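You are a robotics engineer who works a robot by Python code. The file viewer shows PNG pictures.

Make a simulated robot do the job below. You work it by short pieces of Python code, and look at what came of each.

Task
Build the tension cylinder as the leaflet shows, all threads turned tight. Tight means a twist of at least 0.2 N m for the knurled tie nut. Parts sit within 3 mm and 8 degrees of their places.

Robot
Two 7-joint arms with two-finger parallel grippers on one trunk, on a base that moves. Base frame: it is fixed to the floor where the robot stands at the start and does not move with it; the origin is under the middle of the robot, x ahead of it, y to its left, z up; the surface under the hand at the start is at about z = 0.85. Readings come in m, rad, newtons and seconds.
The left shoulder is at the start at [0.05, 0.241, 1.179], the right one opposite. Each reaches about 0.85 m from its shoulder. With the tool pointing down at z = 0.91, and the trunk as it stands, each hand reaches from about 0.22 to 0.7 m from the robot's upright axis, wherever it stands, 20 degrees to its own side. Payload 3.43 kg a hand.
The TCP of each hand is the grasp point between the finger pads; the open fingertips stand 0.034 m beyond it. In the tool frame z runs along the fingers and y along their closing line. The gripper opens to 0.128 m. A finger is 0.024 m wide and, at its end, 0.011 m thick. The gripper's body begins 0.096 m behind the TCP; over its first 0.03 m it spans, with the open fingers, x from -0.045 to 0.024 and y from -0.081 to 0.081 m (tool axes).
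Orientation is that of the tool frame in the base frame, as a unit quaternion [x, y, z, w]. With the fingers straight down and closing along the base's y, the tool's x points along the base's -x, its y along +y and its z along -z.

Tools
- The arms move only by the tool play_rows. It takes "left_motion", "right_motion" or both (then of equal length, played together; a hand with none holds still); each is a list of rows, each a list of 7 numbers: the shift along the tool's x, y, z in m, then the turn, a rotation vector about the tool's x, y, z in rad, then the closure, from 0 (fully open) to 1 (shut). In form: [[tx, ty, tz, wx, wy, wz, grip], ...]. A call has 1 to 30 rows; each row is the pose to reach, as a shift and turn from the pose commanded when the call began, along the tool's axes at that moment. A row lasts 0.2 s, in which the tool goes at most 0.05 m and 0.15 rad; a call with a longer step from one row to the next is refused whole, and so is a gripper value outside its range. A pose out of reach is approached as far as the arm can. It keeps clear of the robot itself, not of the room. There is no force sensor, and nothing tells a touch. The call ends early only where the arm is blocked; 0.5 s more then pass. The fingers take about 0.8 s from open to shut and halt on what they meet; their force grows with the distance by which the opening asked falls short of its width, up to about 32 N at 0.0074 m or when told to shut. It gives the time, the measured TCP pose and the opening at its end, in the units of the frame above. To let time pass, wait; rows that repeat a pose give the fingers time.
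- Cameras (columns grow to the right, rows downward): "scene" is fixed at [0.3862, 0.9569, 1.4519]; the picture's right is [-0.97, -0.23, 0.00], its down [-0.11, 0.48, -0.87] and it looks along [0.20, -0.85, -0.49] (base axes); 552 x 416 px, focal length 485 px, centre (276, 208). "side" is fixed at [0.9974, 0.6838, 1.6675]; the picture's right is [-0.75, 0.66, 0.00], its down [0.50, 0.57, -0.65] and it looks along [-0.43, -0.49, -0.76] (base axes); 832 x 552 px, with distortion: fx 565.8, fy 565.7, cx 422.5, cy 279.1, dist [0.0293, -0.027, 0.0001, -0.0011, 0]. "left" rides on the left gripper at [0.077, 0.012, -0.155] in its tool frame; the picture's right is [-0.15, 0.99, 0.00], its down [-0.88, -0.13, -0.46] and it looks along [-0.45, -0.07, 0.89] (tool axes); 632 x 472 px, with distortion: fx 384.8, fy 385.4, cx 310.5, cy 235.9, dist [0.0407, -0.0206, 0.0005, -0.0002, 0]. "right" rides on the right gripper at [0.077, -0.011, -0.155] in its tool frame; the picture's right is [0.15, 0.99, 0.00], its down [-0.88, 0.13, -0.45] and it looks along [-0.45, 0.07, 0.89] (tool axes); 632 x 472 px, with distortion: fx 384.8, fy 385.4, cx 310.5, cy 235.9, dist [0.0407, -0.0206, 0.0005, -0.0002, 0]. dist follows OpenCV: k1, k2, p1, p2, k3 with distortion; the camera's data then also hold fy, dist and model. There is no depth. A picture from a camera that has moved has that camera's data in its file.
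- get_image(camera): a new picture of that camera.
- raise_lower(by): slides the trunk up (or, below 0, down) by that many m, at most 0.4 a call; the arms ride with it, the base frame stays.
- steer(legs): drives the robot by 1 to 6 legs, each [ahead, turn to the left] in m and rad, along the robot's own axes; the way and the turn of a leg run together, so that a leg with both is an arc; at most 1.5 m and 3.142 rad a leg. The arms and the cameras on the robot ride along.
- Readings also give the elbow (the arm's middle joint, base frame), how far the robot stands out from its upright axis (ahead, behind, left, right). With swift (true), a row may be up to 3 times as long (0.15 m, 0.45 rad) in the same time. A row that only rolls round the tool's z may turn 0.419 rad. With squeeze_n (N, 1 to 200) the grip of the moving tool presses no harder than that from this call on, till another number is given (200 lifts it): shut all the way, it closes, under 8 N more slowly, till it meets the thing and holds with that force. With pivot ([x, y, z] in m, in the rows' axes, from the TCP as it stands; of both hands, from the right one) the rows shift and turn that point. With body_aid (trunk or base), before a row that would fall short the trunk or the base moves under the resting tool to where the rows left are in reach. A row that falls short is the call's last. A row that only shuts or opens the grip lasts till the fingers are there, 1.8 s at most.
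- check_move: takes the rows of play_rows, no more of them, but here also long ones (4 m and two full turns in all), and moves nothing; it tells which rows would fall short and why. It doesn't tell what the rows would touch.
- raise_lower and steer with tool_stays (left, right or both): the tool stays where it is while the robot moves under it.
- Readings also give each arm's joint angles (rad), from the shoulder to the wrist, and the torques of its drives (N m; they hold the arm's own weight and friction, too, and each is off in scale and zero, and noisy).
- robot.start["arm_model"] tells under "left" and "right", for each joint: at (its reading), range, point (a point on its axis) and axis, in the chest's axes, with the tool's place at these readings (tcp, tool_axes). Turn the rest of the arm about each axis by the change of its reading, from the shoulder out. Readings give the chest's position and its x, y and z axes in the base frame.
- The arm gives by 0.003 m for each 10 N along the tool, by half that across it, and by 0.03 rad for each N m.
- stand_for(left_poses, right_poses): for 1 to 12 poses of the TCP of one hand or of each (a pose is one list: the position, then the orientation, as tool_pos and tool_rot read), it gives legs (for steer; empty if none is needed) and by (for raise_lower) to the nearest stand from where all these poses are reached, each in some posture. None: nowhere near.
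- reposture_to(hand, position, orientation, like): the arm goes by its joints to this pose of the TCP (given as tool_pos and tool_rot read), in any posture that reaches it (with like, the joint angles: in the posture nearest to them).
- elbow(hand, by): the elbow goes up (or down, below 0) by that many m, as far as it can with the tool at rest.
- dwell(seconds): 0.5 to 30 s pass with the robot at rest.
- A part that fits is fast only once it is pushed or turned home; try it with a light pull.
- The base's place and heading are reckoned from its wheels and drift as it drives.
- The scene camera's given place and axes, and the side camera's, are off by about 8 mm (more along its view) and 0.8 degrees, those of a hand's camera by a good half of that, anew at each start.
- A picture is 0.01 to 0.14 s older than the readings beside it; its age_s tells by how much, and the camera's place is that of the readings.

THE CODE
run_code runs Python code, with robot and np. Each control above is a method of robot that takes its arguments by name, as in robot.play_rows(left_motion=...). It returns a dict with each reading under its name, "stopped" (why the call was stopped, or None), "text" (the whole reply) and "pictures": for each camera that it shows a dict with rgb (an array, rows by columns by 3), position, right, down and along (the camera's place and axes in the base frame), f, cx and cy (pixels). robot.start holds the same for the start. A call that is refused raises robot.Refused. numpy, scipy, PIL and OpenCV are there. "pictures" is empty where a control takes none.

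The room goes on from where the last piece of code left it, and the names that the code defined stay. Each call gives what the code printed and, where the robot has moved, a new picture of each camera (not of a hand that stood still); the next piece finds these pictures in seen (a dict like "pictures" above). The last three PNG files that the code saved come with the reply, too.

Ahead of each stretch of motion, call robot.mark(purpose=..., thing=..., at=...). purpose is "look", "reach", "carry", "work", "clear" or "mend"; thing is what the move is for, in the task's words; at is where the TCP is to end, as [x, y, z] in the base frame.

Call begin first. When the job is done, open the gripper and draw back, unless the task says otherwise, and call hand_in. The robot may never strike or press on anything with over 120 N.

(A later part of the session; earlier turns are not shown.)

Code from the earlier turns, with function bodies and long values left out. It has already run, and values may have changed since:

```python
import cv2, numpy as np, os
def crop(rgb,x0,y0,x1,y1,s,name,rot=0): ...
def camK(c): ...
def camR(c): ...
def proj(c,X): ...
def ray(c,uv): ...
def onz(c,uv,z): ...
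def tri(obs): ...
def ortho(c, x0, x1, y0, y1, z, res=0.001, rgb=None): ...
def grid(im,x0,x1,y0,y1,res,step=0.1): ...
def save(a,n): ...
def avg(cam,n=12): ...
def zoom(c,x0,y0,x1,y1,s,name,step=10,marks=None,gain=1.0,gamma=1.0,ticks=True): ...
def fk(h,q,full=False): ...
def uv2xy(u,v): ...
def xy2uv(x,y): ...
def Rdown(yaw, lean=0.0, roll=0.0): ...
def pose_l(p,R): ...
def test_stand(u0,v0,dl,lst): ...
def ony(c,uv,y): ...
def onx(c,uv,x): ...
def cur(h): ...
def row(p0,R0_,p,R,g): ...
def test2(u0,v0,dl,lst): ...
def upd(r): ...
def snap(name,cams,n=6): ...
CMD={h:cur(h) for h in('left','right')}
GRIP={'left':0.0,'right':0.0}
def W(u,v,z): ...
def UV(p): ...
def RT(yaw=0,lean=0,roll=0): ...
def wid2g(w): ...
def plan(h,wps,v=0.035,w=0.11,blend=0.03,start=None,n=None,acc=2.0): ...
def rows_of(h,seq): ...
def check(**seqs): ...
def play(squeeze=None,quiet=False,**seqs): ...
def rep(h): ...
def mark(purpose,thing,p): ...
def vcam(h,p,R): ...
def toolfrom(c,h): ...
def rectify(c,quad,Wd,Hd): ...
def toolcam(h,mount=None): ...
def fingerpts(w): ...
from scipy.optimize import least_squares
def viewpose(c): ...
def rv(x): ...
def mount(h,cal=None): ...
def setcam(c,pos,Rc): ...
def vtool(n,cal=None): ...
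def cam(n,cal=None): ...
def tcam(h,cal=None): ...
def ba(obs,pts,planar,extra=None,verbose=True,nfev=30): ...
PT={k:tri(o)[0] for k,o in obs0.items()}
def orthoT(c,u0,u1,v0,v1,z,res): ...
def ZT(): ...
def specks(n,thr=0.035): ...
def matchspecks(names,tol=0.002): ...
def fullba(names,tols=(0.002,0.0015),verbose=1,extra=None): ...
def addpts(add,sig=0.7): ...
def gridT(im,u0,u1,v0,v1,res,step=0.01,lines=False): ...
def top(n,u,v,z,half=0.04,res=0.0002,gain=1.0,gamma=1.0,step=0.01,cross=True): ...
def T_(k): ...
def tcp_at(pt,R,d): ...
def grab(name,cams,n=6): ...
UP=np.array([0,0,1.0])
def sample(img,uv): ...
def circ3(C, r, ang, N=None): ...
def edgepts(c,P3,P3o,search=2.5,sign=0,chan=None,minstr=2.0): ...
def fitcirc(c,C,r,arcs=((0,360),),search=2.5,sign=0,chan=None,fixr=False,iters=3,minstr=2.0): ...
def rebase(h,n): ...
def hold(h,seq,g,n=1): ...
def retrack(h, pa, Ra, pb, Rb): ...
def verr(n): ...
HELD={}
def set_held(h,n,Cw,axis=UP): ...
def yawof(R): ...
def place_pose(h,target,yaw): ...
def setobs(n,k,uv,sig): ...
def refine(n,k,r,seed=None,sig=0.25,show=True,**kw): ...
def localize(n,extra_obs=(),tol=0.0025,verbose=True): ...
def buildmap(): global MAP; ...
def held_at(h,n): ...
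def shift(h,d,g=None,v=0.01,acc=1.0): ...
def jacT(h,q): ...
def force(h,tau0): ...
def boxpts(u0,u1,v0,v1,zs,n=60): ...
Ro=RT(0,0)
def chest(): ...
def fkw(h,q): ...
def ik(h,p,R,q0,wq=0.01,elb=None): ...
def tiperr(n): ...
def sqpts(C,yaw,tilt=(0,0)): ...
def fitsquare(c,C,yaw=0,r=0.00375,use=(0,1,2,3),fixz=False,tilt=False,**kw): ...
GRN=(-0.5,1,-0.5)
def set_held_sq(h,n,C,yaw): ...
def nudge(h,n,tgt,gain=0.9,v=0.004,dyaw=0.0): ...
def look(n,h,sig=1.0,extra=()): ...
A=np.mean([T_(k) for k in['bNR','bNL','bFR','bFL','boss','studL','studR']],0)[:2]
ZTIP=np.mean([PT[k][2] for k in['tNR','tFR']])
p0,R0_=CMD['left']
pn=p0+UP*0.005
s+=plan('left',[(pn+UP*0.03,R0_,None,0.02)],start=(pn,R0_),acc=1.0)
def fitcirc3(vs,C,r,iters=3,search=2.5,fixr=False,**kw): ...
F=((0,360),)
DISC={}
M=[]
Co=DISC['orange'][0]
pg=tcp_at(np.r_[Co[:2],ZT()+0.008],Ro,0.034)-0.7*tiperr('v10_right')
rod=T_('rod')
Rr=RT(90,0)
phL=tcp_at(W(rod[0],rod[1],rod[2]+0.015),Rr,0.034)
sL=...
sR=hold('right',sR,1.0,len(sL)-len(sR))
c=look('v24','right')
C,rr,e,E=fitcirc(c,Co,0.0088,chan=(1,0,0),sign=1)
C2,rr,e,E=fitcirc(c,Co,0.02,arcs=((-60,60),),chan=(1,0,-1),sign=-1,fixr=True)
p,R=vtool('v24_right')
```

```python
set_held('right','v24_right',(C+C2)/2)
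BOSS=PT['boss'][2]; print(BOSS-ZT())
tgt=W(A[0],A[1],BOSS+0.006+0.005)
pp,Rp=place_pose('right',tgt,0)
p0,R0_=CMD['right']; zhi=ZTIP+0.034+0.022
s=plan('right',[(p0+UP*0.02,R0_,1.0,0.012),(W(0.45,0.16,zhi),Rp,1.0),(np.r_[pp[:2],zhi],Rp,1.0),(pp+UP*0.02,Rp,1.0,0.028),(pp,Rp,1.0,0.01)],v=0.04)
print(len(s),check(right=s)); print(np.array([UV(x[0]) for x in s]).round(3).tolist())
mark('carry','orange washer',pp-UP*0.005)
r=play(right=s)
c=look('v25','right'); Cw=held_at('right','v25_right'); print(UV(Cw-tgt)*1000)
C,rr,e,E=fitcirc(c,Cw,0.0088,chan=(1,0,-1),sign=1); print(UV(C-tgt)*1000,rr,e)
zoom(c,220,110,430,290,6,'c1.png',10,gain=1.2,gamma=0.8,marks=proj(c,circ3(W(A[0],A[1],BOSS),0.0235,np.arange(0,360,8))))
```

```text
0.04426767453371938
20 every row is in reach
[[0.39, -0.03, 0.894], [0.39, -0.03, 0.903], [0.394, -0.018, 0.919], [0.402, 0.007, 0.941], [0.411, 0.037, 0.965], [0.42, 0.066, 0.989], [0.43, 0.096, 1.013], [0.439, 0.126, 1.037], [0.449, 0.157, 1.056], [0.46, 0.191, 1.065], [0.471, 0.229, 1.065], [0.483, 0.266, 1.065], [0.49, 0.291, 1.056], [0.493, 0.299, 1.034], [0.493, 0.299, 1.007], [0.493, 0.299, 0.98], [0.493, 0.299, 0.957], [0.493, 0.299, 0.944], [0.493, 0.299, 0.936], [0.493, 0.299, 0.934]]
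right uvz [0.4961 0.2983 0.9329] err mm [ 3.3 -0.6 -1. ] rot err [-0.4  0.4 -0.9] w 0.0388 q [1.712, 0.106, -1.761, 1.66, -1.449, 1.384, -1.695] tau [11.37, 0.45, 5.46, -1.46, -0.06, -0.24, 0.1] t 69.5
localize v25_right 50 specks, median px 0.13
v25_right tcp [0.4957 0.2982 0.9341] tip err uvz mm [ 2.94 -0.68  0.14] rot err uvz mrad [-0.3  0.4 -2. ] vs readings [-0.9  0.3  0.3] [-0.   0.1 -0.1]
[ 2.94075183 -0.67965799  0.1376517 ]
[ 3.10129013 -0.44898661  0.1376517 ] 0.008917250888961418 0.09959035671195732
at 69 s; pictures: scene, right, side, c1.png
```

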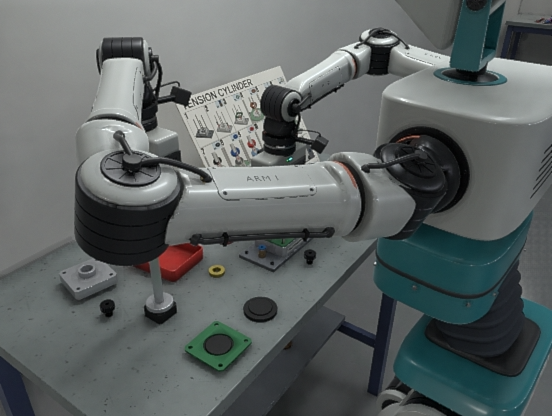

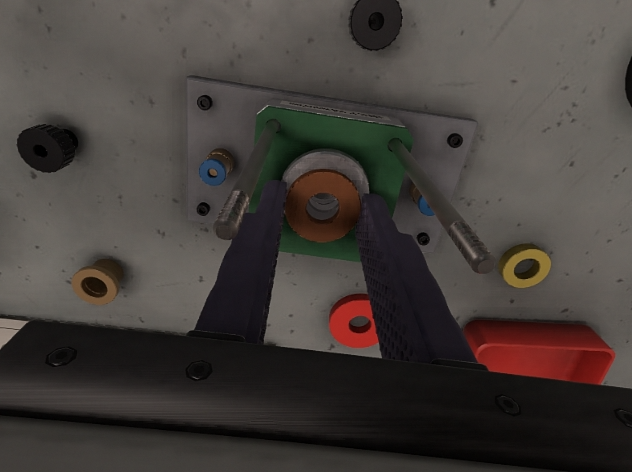

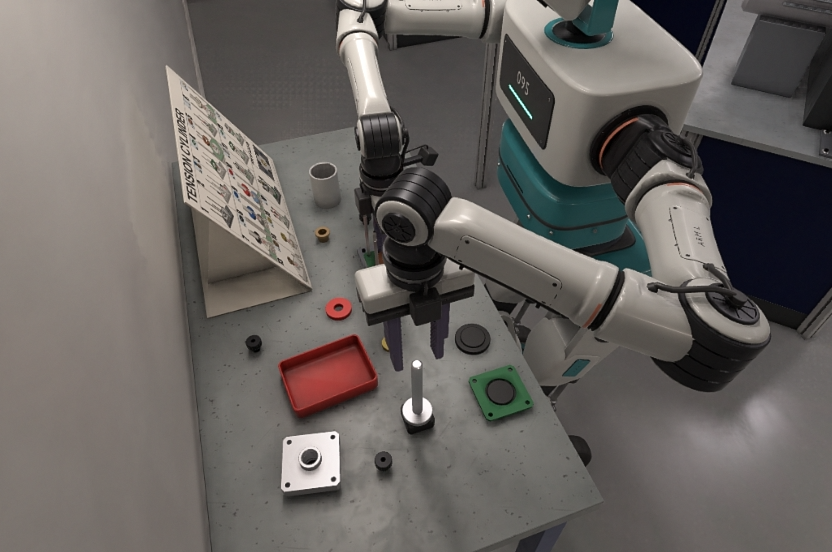

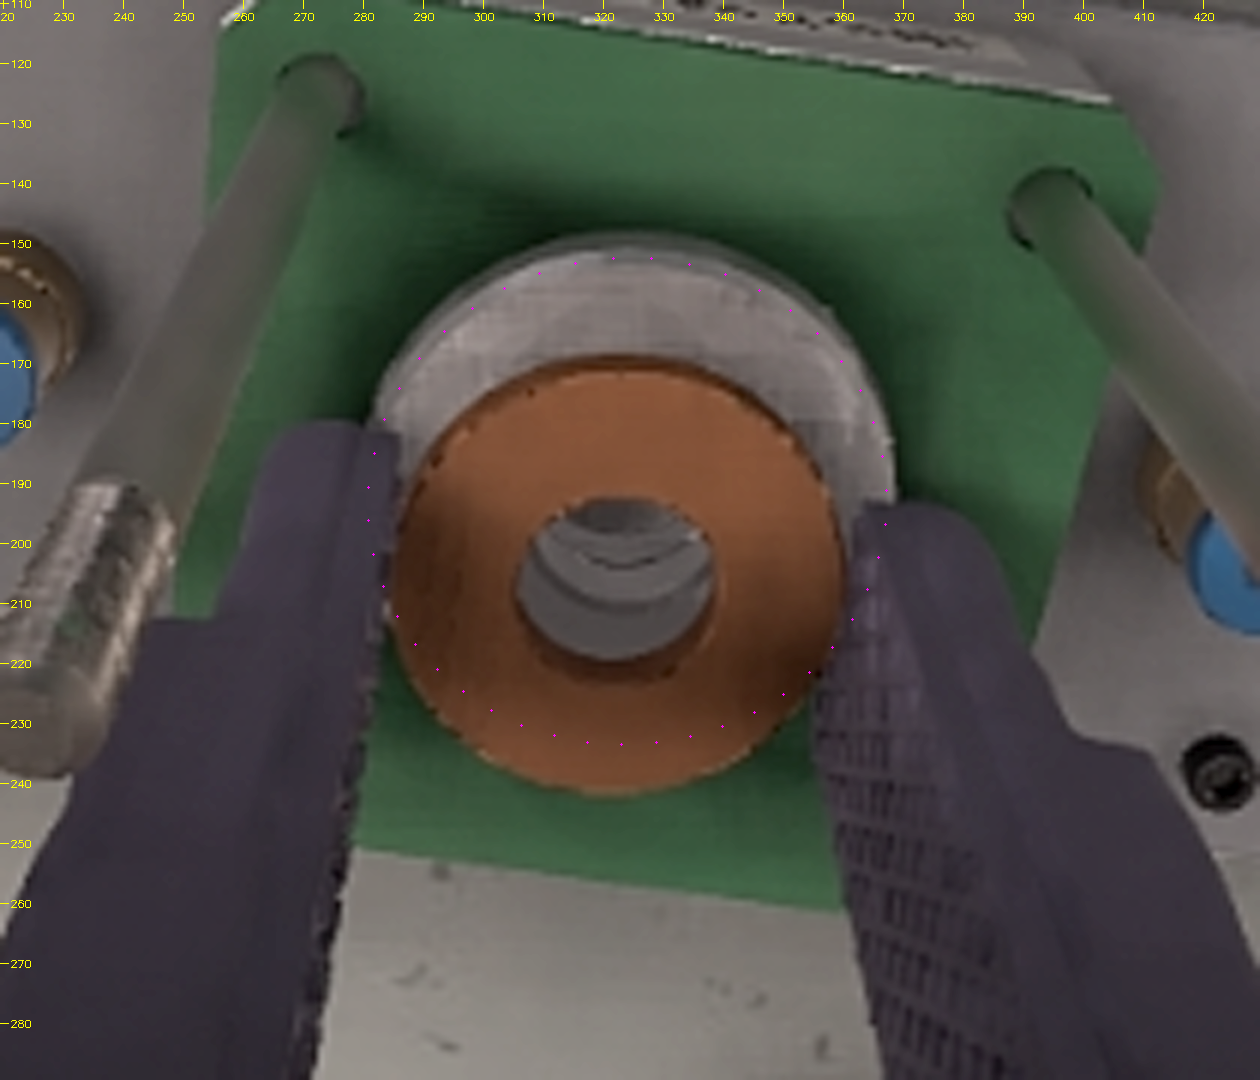

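```python
def offset(h,d): CMD[h]=(CMD[h][0]+d,CMD[h][1])
offset('right',W(0.0025,-0.0006,0.0006))
HELD['right']['pt']=vtool('v25_right')[1].T@((C+Cw)/2-vtool('v25_right')[0])
tgt=W(A[0],A[1],BOSS+0.006+0.001)
r=play(right=nudge('right','v25_right',tgt,gain=0.95))
c=look('v26','right'); Cw=held_at('right','v26_right'); print(UV(Cw-tgt)*1000)
```

```text
right uvz [0.4919 0.2996 0.9297] err mm [-0.5  0.9 -0.7] rot err [-0.4  0.4 -0.9] w 0.0388 q [1.707, 0.106, -1.768, 1.674, -1.457, 1.377, -1.681] tau [11.53, 1.1, 5.92, -1.19, -0.01, -0.18, 0.2] t 70.2
localize v26_right 56 specks, median px 0.14
v26_right tcp [0.4915 0.2987 0.9303] tip err uvz mm [-0.92 -0.05 -0.05] rot err uvz mrad [-0.   1.1 -1.7] vs readings [-0.2 -0.2 -0.4] [ 0.2 -0.1 -0.2]
[-1.20439779  0.00270669  0.41020164]
at 70 s; pictures: scene, right, side
```

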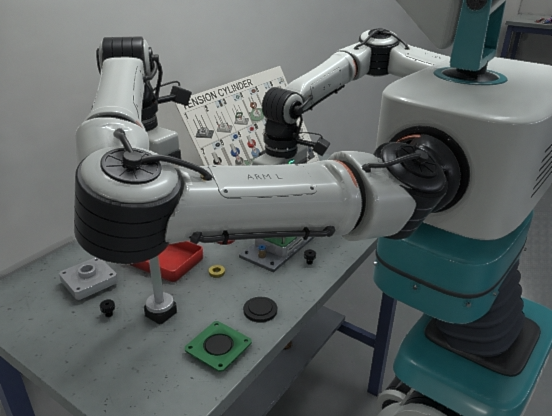

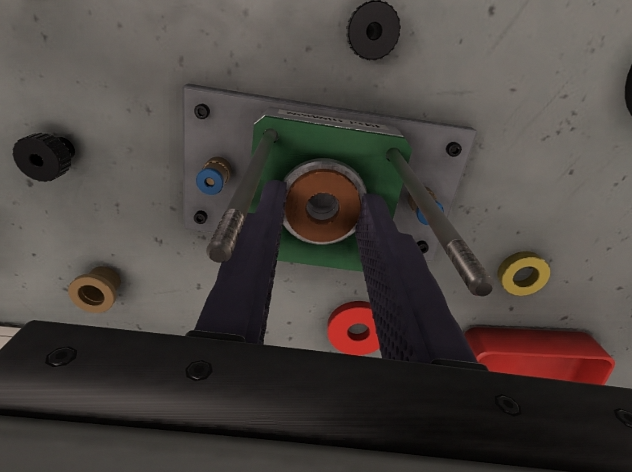

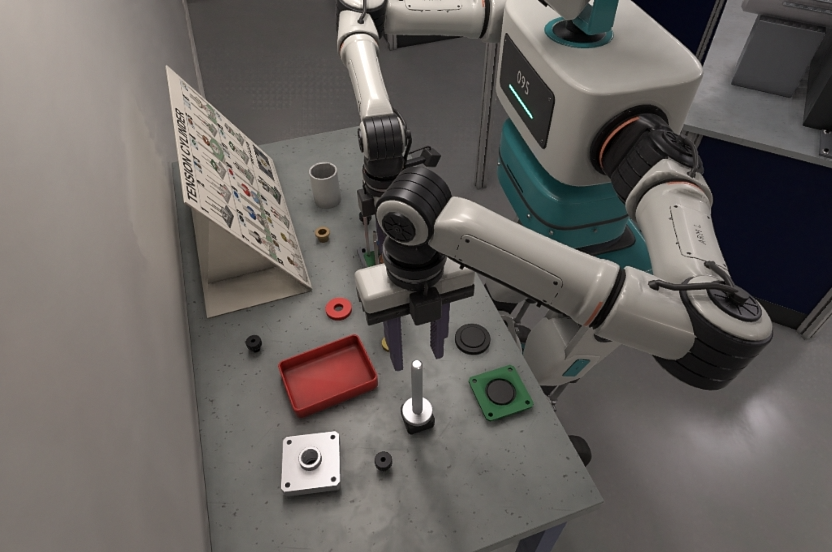

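```python
tgt=W(A[0],A[1],BOSS+0.006-0.0005)
r=play(right=nudge('right','v26_right',tgt,gain=0.65))
c=look('v27','right'); Cw=held_at('right','v27_right'); print(UV(Cw-tgt)*1000)
```

```text
right uvz [0.491  0.2988 0.9301] err mm [-2.1  0.   1.6] rot err [ 1.2 -1.9 -0.9] w 0.0388 q [1.705, 0.106, -1.768, 1.674, -1.459, 1.375, -1.681] tau [9.86, 0.63, 4.41, -0.84, -0.17, -0.45, 0.19] t 70.8
localize v27_right 56 specks, median px 0.14
v27_right tcp [0.4915 0.2986 0.9296] tip err uvz mm [-1.7  -0.17  1.1 ] rot err uvz mrad [ 0.7  0.6 -2.3] vs readings [-0.2 -0.1 -0.5] [-0.1  1.2 -1.2]
[-1.20200495 -0.11568949  1.15814042]
at 71 s; pictures: scene, side
```

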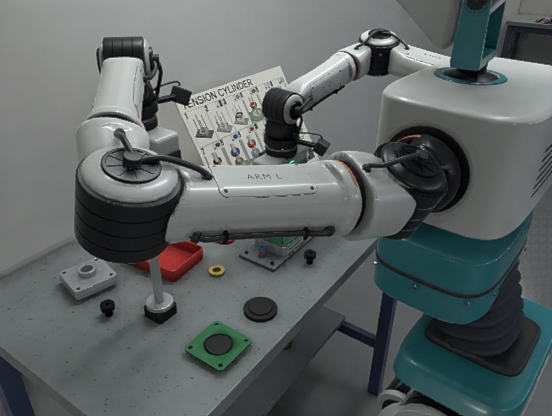

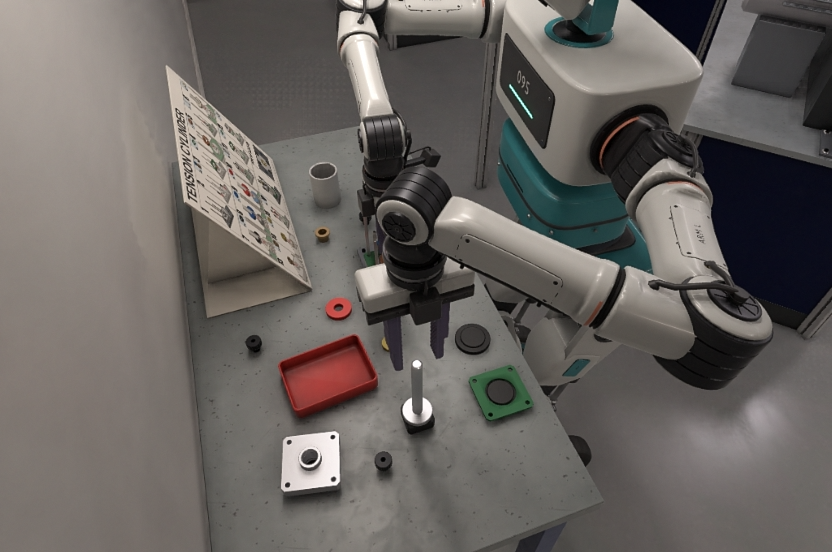

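```python
r=play(right=shift('right',W(0.0003,0,0.0015),v=0.003))
c=look('v28','right'); Cw=held_at('right','v28_right'); print(UV(Cw-tgt)*1000)
zoom(c,220,110,430,290,6,'c1.png',10,gain=1.2,gamma=0.8,marks=proj(c,circ3(W(A[0],A[1],BOSS),0.0235,np.arange(0,360,8))))
```

```text
right uvz [0.4931 0.2997 0.9302] err mm [-0.4  0.9  0.2] rot err [-0.4  0.4 -0.9] w 0.0388 q [1.705, 0.103, -1.766, 1.665, -1.456, 1.379, -1.684] tau [12.36, 0.19, 5.78, -1.18, 0.01, -0.07, 0.18] t 71.5
localize v28_right 56 specks, median px 0.16
v28_right tcp [0.4929 0.2994 0.9304] tip err uvz mm [-0.56  0.68  0.47] rot err uvz mrad [ 0.   1.3 -2.5] vs readings [-0.6 -0.4 -0.1] [ 0.4  0.5 -0.8]
[0.23112008 0.73823175 2.02069108]
at 72 s; pictures: scene, side, c1.png
```

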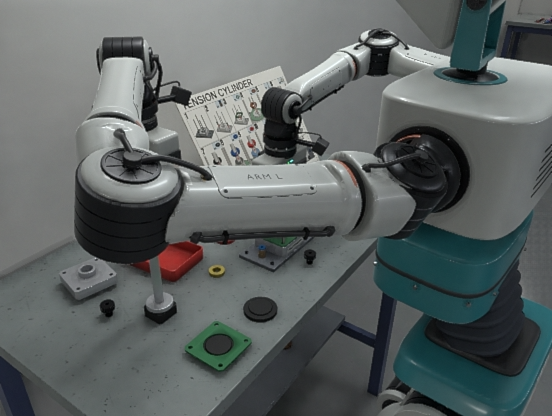

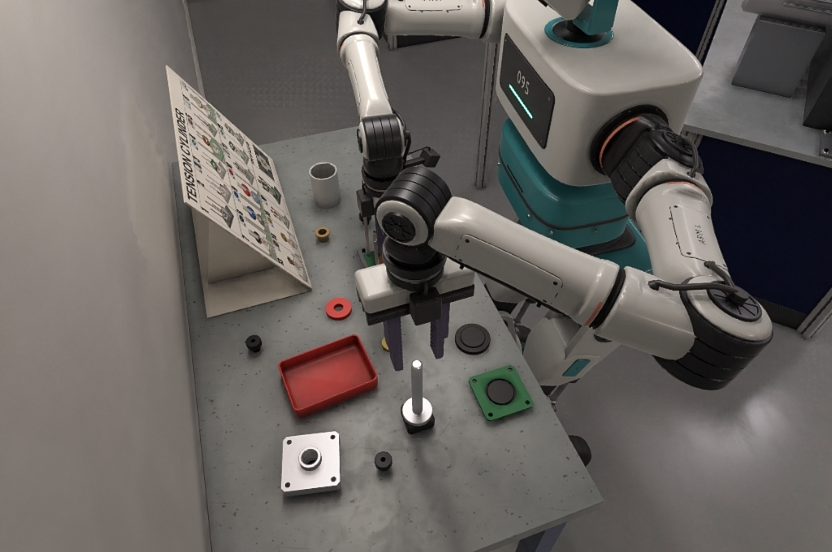

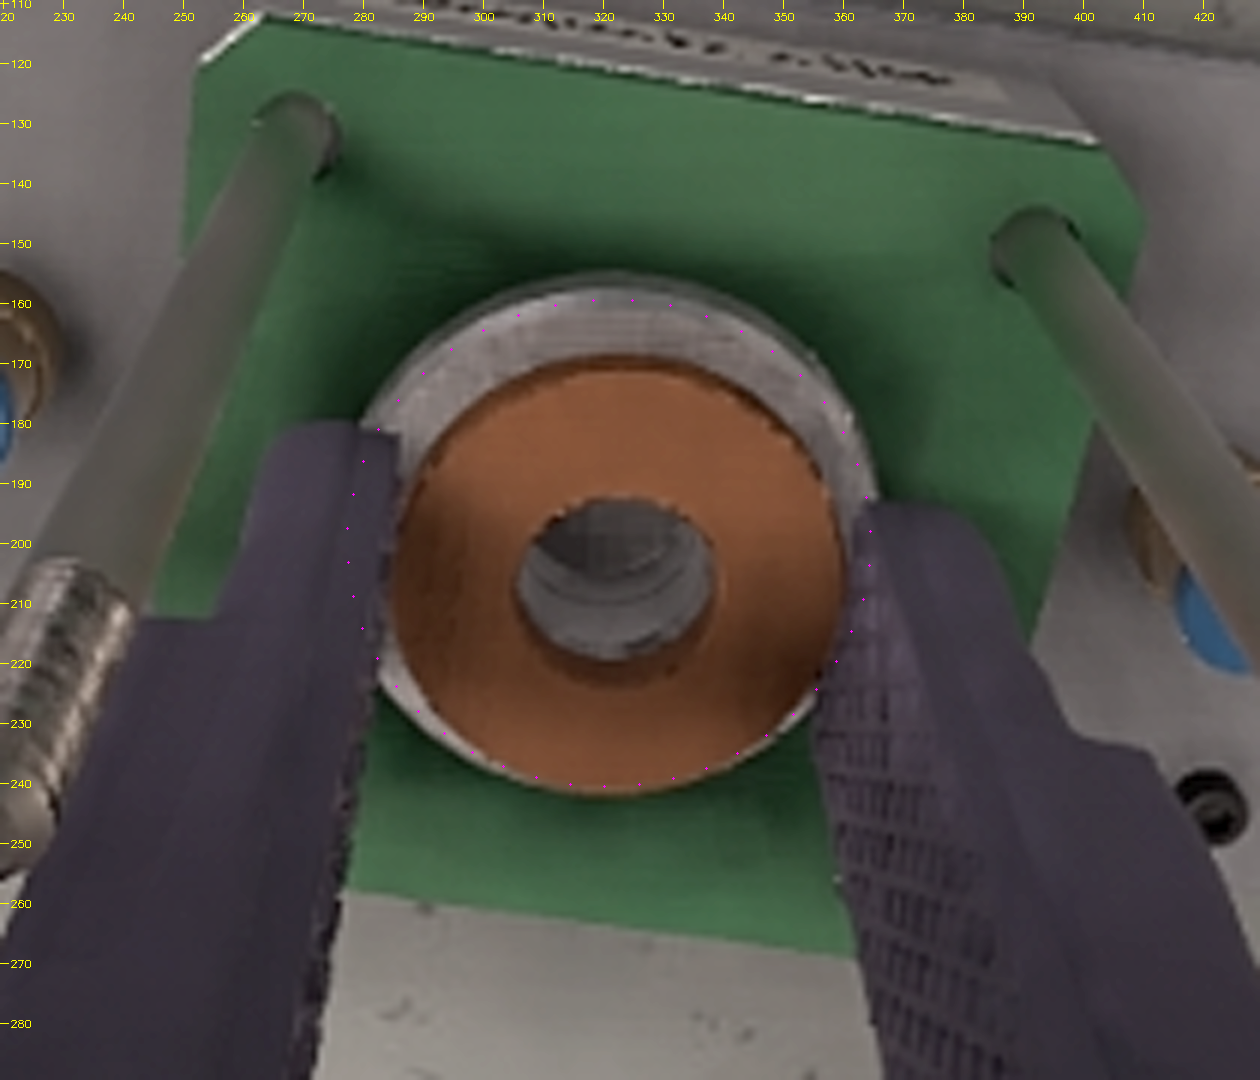

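```python
cL=cam('v24_left')
Cr,rr=fitcirc3({'v24_left':F,'v1_left':((-120,60),)},PT['rod'],0.0055,search=2)
Cp,rp=fitcirc3({'v24_left':((-230,50),),'v1_left':((60,150),(210,330))},np.r_[Cr[:2],ZT()+0.029],0.024,search=3,sign=-1)
zoom(cL,270,90,360,215,9,'c1.png',5,gain=1.0,gamma=0.8,marks=np.vstack([proj(cL,circ3(Cr,0.0075,np.arange(0,360,10))),proj(cL,circ3(Cp,rp,np.arange(0,360,10)))]))
c=cam('v0_scene'); M=[proj(c,circ3(np.r_[Cr[:2],ZT()+z],r_,np.arange(0,360,8))) for z,r_ in((0.029,0.024),(0.021,0.024),(0.1585,0.0075))]
zoom(c,130,230,190,330,10,'c2.png',5,marks=np.vstack(M),gain=1.5,gamma=0.8)
```

```text
circle [0.5418 0.5987 1.0102] h 0.1607 r 5.51 e 0.24
circle [0.5416 0.5989 0.8781] h 0.0286 r 23.42 e 0.11
at 72 s; pictures: c1.png, c2.png
```

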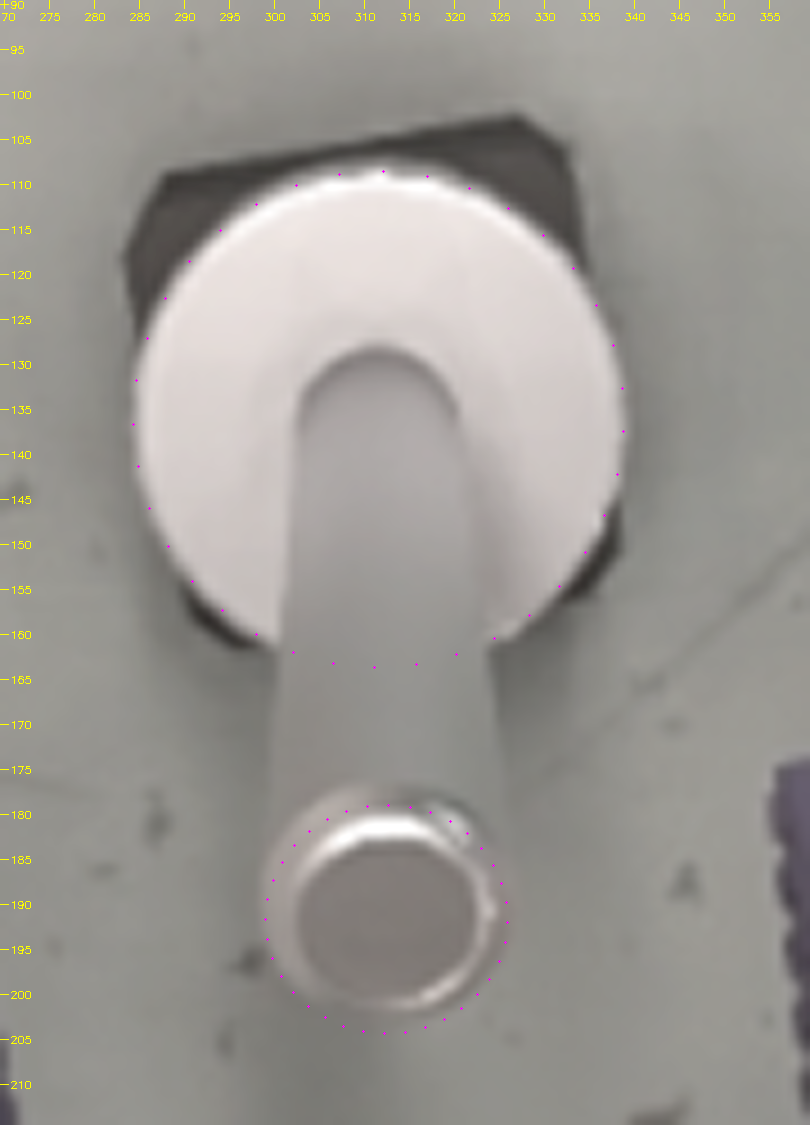

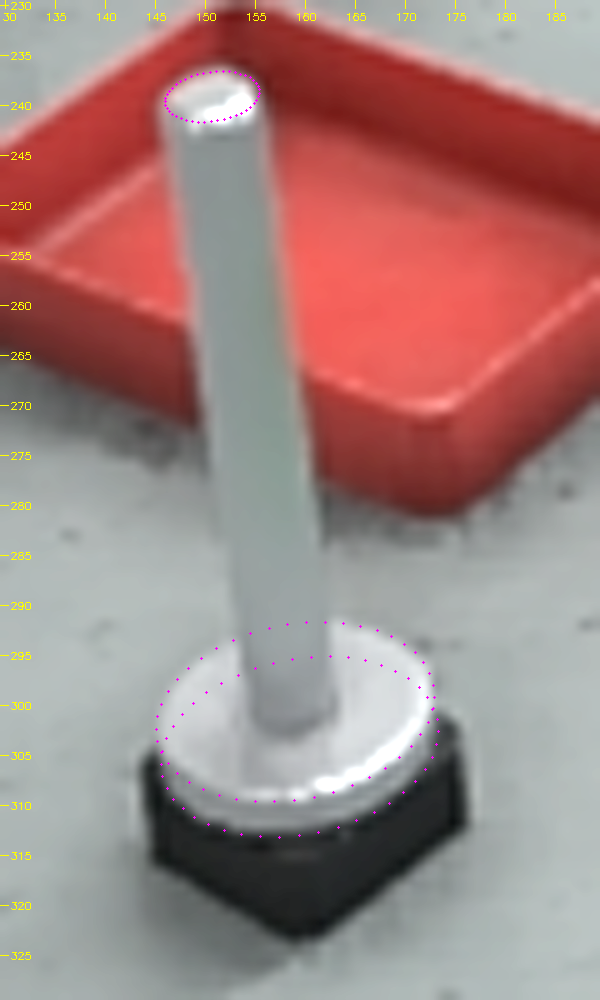

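```python
p0,R0_=CMD['right']; pn=p0+W(0,-0.0003,-0.001)
sR=[(pn,R0_,1.0),(pn,R0_,1.0)]+[(pn,R0_,wid2g(0.052))]*4
GRIP['right']=wid2g(0.052); sR+=plan('right',[(pn+UP*0.03,R0_,None,0.015)],start=(pn,R0_),acc=1.5); GRIP['right']=1.0
pgL=W(*UV(Cr)[:2],Cr[2]-0.018)-0.5*tiperr('v24_left')
sL=plan('left',[(pgL,Rr,wid2g(0.036),0.02)]); sL=hold('left',sL,wid2g(0.036),1); sL=hold('left',sL,1.0,max(4,len(sR)-len(sL)))
print(len(sL),len(sR),check(left=sL,right=sR+[sR[-1]]*(len(sL)-len(sR))))
mark('reach','piston rod',pgL)
r=play(left=sL,right=sR,squeeze=200)
cL=look('v29','left'); c=look('v29','right')
C,rr,e,E=fitcirc(c,W(A[0],A[1],BOSS+0.006),0.02,arcs=((-100,100),),chan=(1,0,-1),sign=-1); print('washer',(UV(C)[:2]-A)*1000,rr,e)
C,rr,e,E=fitcirc(c,W(A[0],A[1],BOSS+0.006),0.0088,chan=(1,0,0),sign=1); print('washer hole',(UV(C)[:2]-A)*1000,rr,e)
Cp2,rr,e,E=fitcirc(cL,Cp,rp,arcs=((-230,50),),sign=-1); print('piston',UV(Cp2),rr,e)
Cr2,rr,e,E=fitcirc(cL,Cr,0.0057,search=3); print('top',UV(Cr2),rr,e)
zoom(c,230,100,420,270,6,'c1.png',10,gain=1.2,gamma=0.8)
zoom(cL,260,90,370,280,6,'c2.png',10,gain=1.0,gamma=0.8)
```

```text
11 10 every row is in reach
left uvz [0.5414 0.5988 0.9909] err mm [-0.3  0.  -0.2] rot err [-2.3  3.3 -1.9] w 0.0152 q [1.848, 1.21, -1.758, 1.934, -1.452, 1.606, -0.771] tau [9.94, -2.21, 7.44, -1.28, -0.13, -0.02, -0.01] t 74.1
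right uvz [0.4928 0.2992 0.9583] err mm [-0.7  0.8 -0.7] rot err [-0.4  0.4 -0.9] w 0.0519 q [1.749, 0.112, -1.723, 1.672, -1.412, 1.424, -1.688] tau [12.13, 0.36, 6.18, -1.26, -0.01, -0.11, 0.24] t 74.1
localize v29_left 37 specks, median px 0.13
v29_left tcp [0.5419 0.5977 0.9917] tip err uvz mm [ 0.19 -1.15  0.61] rot err uvz mrad [-1.7  1.1 -0.8] vs readings [ 0.7 -1.2 -0.1] [ 0.5 -1.   0.8]
localize v29_right 66 specks, median px 0.14
v29_right tcp [0.4917 0.299  0.9587] tip err uvz mm [-1.75  0.49 -0.29] rot err uvz mrad [-0.1  0.8 -2.2] vs readings [-0.9 -0.4  0.2] [-0.2  0.  -0.2]
washer [-0.17361241 -0.33063891] 0.019857020149878214 0.05770813689937748
washer hole [-0.55382658 -0.22570098] 0.009035428243582616 0.1803362019310861
piston [0.54154086 0.5993102  0.87813632] 0.0234073597994825 0.10662571439479243
top [0.54187609 0.5988205  1.01020806] 0.005744899571545445 0.23063588383239572
at 74 s; pictures: scene, right, left, side, c1.png, c2.png
```

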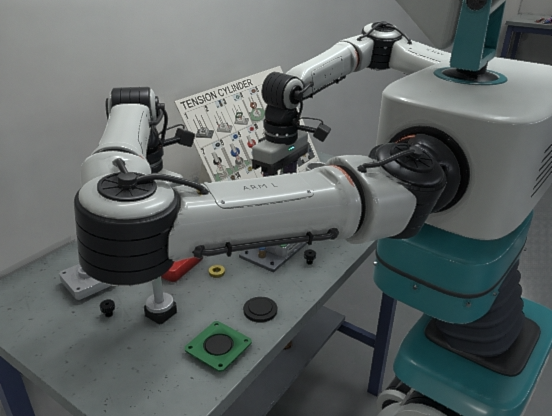

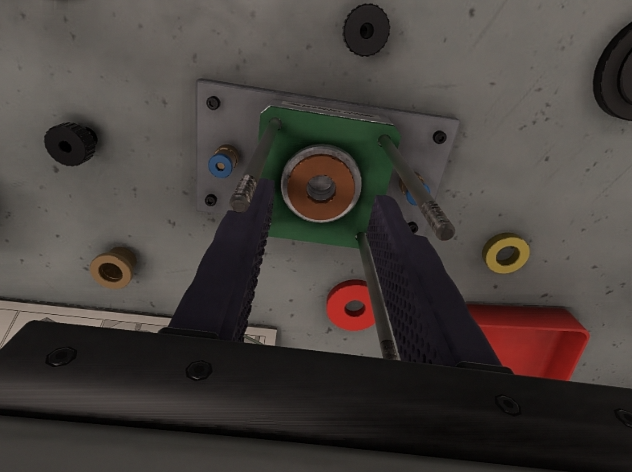

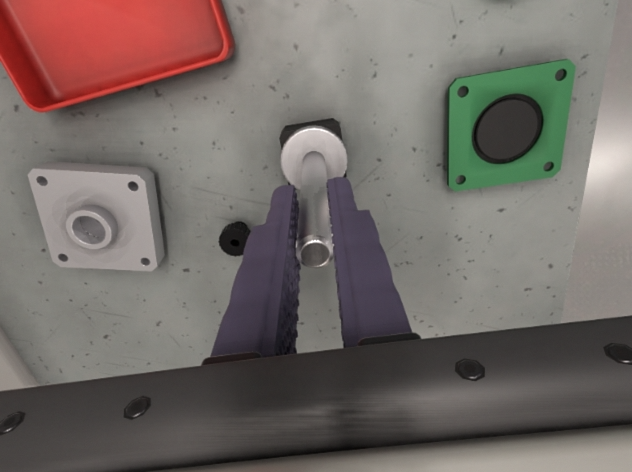

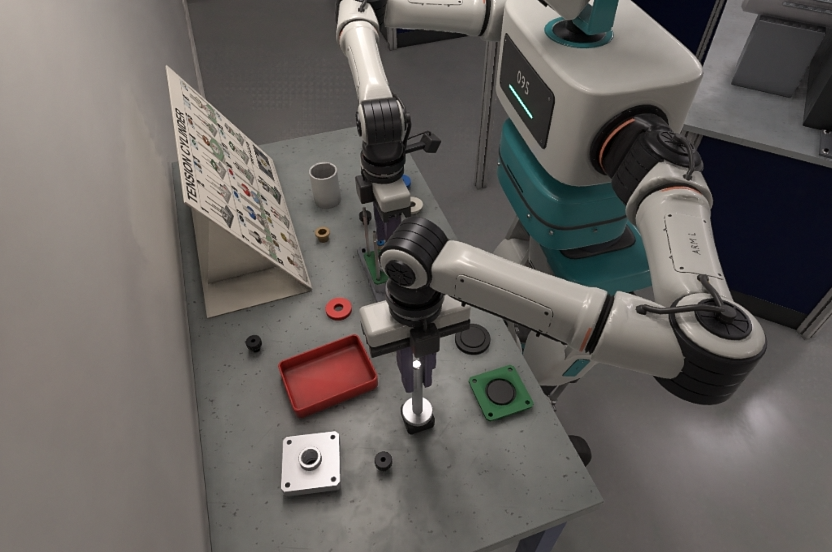

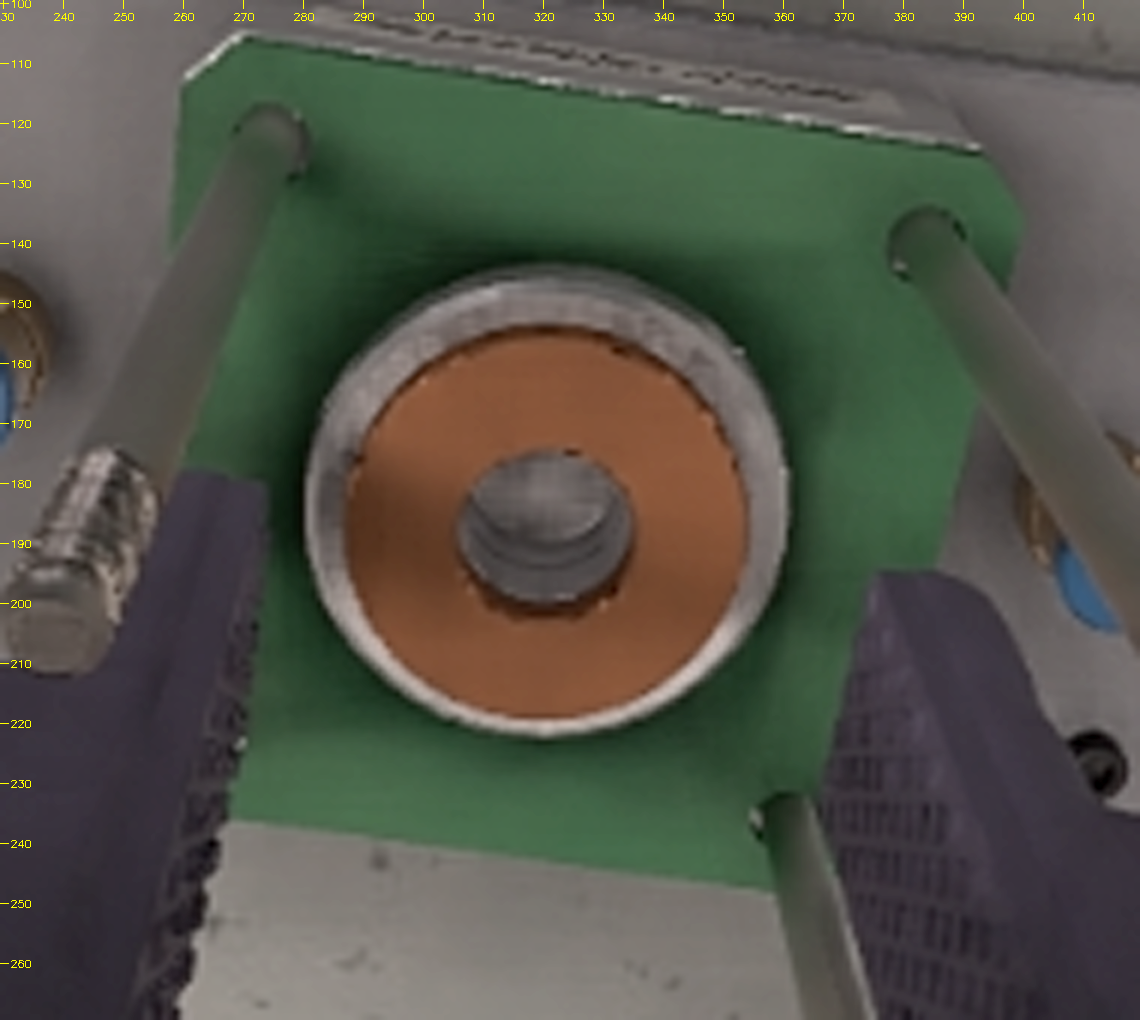

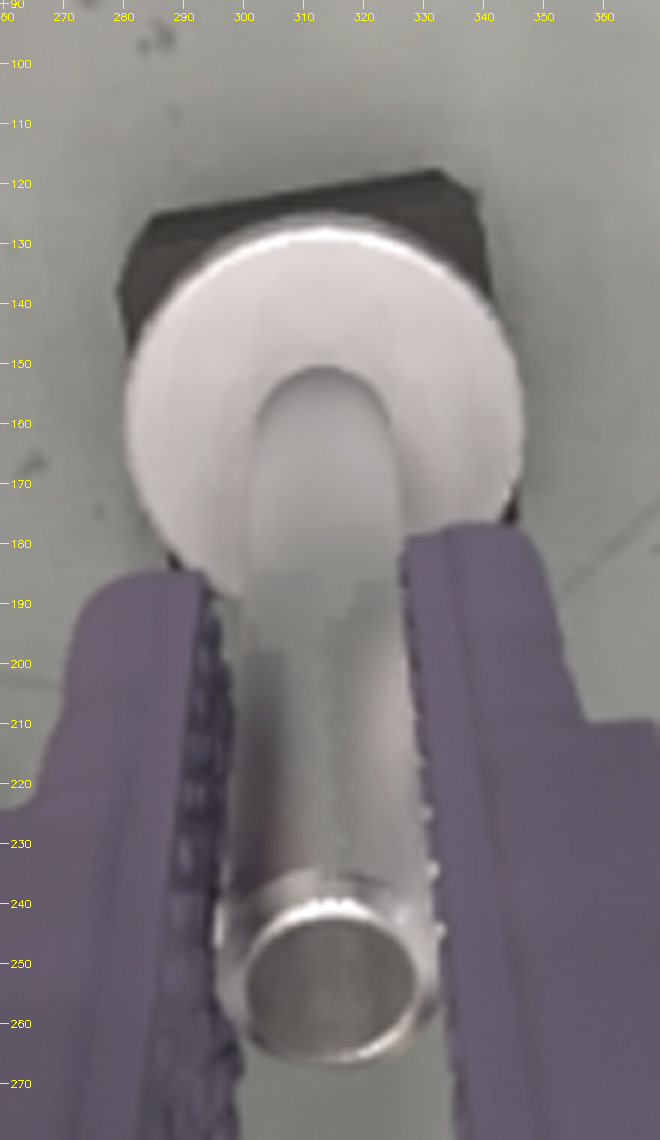

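```python
offset('right',W(-0.001,0.0004,0))
set_held('left','v29_left',Cp2)
tgt=W(A[0],A[1],ZT()+0.083)
pp,Rp=place_pose('left',tgt,0)
p0,R0_=CMD['left']; zhi=p0[2]+0.178
sL=plan('left',[(p0+UP*0.035,R0_,1.0,0.012),(W(0.525,0.49,zhi),RT(45,0),1.0),(np.r_[pp[:2],zhi],Rp,1.0),(pp+UP*0.02,Rp,1.0,0.025),(pp,Rp,1.0,0.01)],v=0.035,w=0.13)
Cwh=DISC['white'][0]; ph=tcp_at(np.r_[Cwh[:2],ZT()+0.035],Ro,0.034)
q0,Q0=CMD['right']
sR=plan('right',[(q0+W(0,-0.09,0.015),Q0,None,0.025),(ph+UP*0.025,Ro,wid2g(0.066)),(ph,Ro,None,0.015)])
print(len(sL),len(sR),check(left=sL,right=sR+[sR[-1]]*(len(sL)-len(sR))))
print(np.array([UV(x[0]) for x in sR]).round(3).tolist())
mark('carry','piston rod',pp-UP*0.025)
r=play(left=sL,right=sR)
cL=look('v30','left'); c=look('v30','right')
Cw=held_at('left','v30_left'); print(UV(Cw-tgt)*1000)
C,rr,e,E=fitcirc(cL,Cw,rp,arcs=((-320,-40),),sign=-1); print('piston',UV(C-tgt)*1000,rr,e)
zoom(cL,240,80,390,280,6,'c1.png',10,gain=1.0,gamma=0.8,marks=proj(cL,circ3(C,rr,np.arange(0,360,8))))
grab('v30',['side','scene'])
M=lambda c:np.vstack([proj(c,circ3(np.r_[C[:2],ZT()+z],r_,np.arange(0,360,12))) for z,r_ in((0.075,0.024),(0.06,0.008))])
cs=cam('v30_side'); a=zoom(cs,350,210,430,300,10,None,10,gain=1.3,marks=M(cs)); cs=cam('v30_scene'); b=zoom(cs,240,185,320,275,10,None,10,gain=1.5,marks=M(cs)); save(np.hstack([a,b]),'c2.png')
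```

```text
24 12 every row is in reach
[[0.492, 0.293, 0.96], [0.492, 0.278, 0.963], [0.492, 0.255, 0.966], [0.492, 0.232, 0.97], [0.486, 0.21, 0.971], [0.468, 0.19, 0.967], [0.443, 0.17, 0.959], [0.419, 0.151, 0.952], [0.399, 0.136, 0.943], [0.391, 0.129, 0.931], [0.391, 0.129, 0.922], [0.391, 0.129, 0.919]]
left uvz [0.4881 0.3003 1.0472] err mm [-1.4  1.8  1.1] rot err [-1.6 -1.2  1.5] w 0.0152 q [1.897, 0.375, -1.613, 1.84, -1.257, 1.567, -1.602] tau [13.01, 0.22, 7.59, -2.71, -0.08, 0.12, -0.01] t 79.4
right uvz [0.3929 0.1281 0.9201] err mm [ 2.  -0.8  1.6] rot err [ 1.6 -2.3 -0.5] w 0.0659 q [1.728, 0.728, -1.85, 2.342, -1.609, 1.363, -1.623] tau [9.14, 0.3, 4.51, -0.38, -0.1, -0.19, 0.17] t 79.4
localize v30_left 79 specks, median px 0.13
v30_left tcp [0.4878 0.3    1.0476] tip err uvz mm [-1.64  1.49  1.48] rot err uvz mrad [-0.5 -1.5  1.1] vs readings [0.3 0.1 0.2] [ 0.5 -0.3 -0.9]
localize v30_right 53 specks, median px 0.09
v30_right tcp [0.3933 0.1278 0.9188] tip err uvz mm [ 2.47 -0.99  0.29] rot err uvz mrad [ 1.8 -2.   0.7] vs readings [ 0.1 -0.1 -0.9] [-0.8 -0.3 -0.3]
[-1.52323911  1.44990503  1.48241003]
piston [-1.32622547  1.05608484  1.48241003] 0.023115037267006238 0.12977760872029773
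at 79 s; pictures: scene, right, left, side, c1.png, c2.png
```

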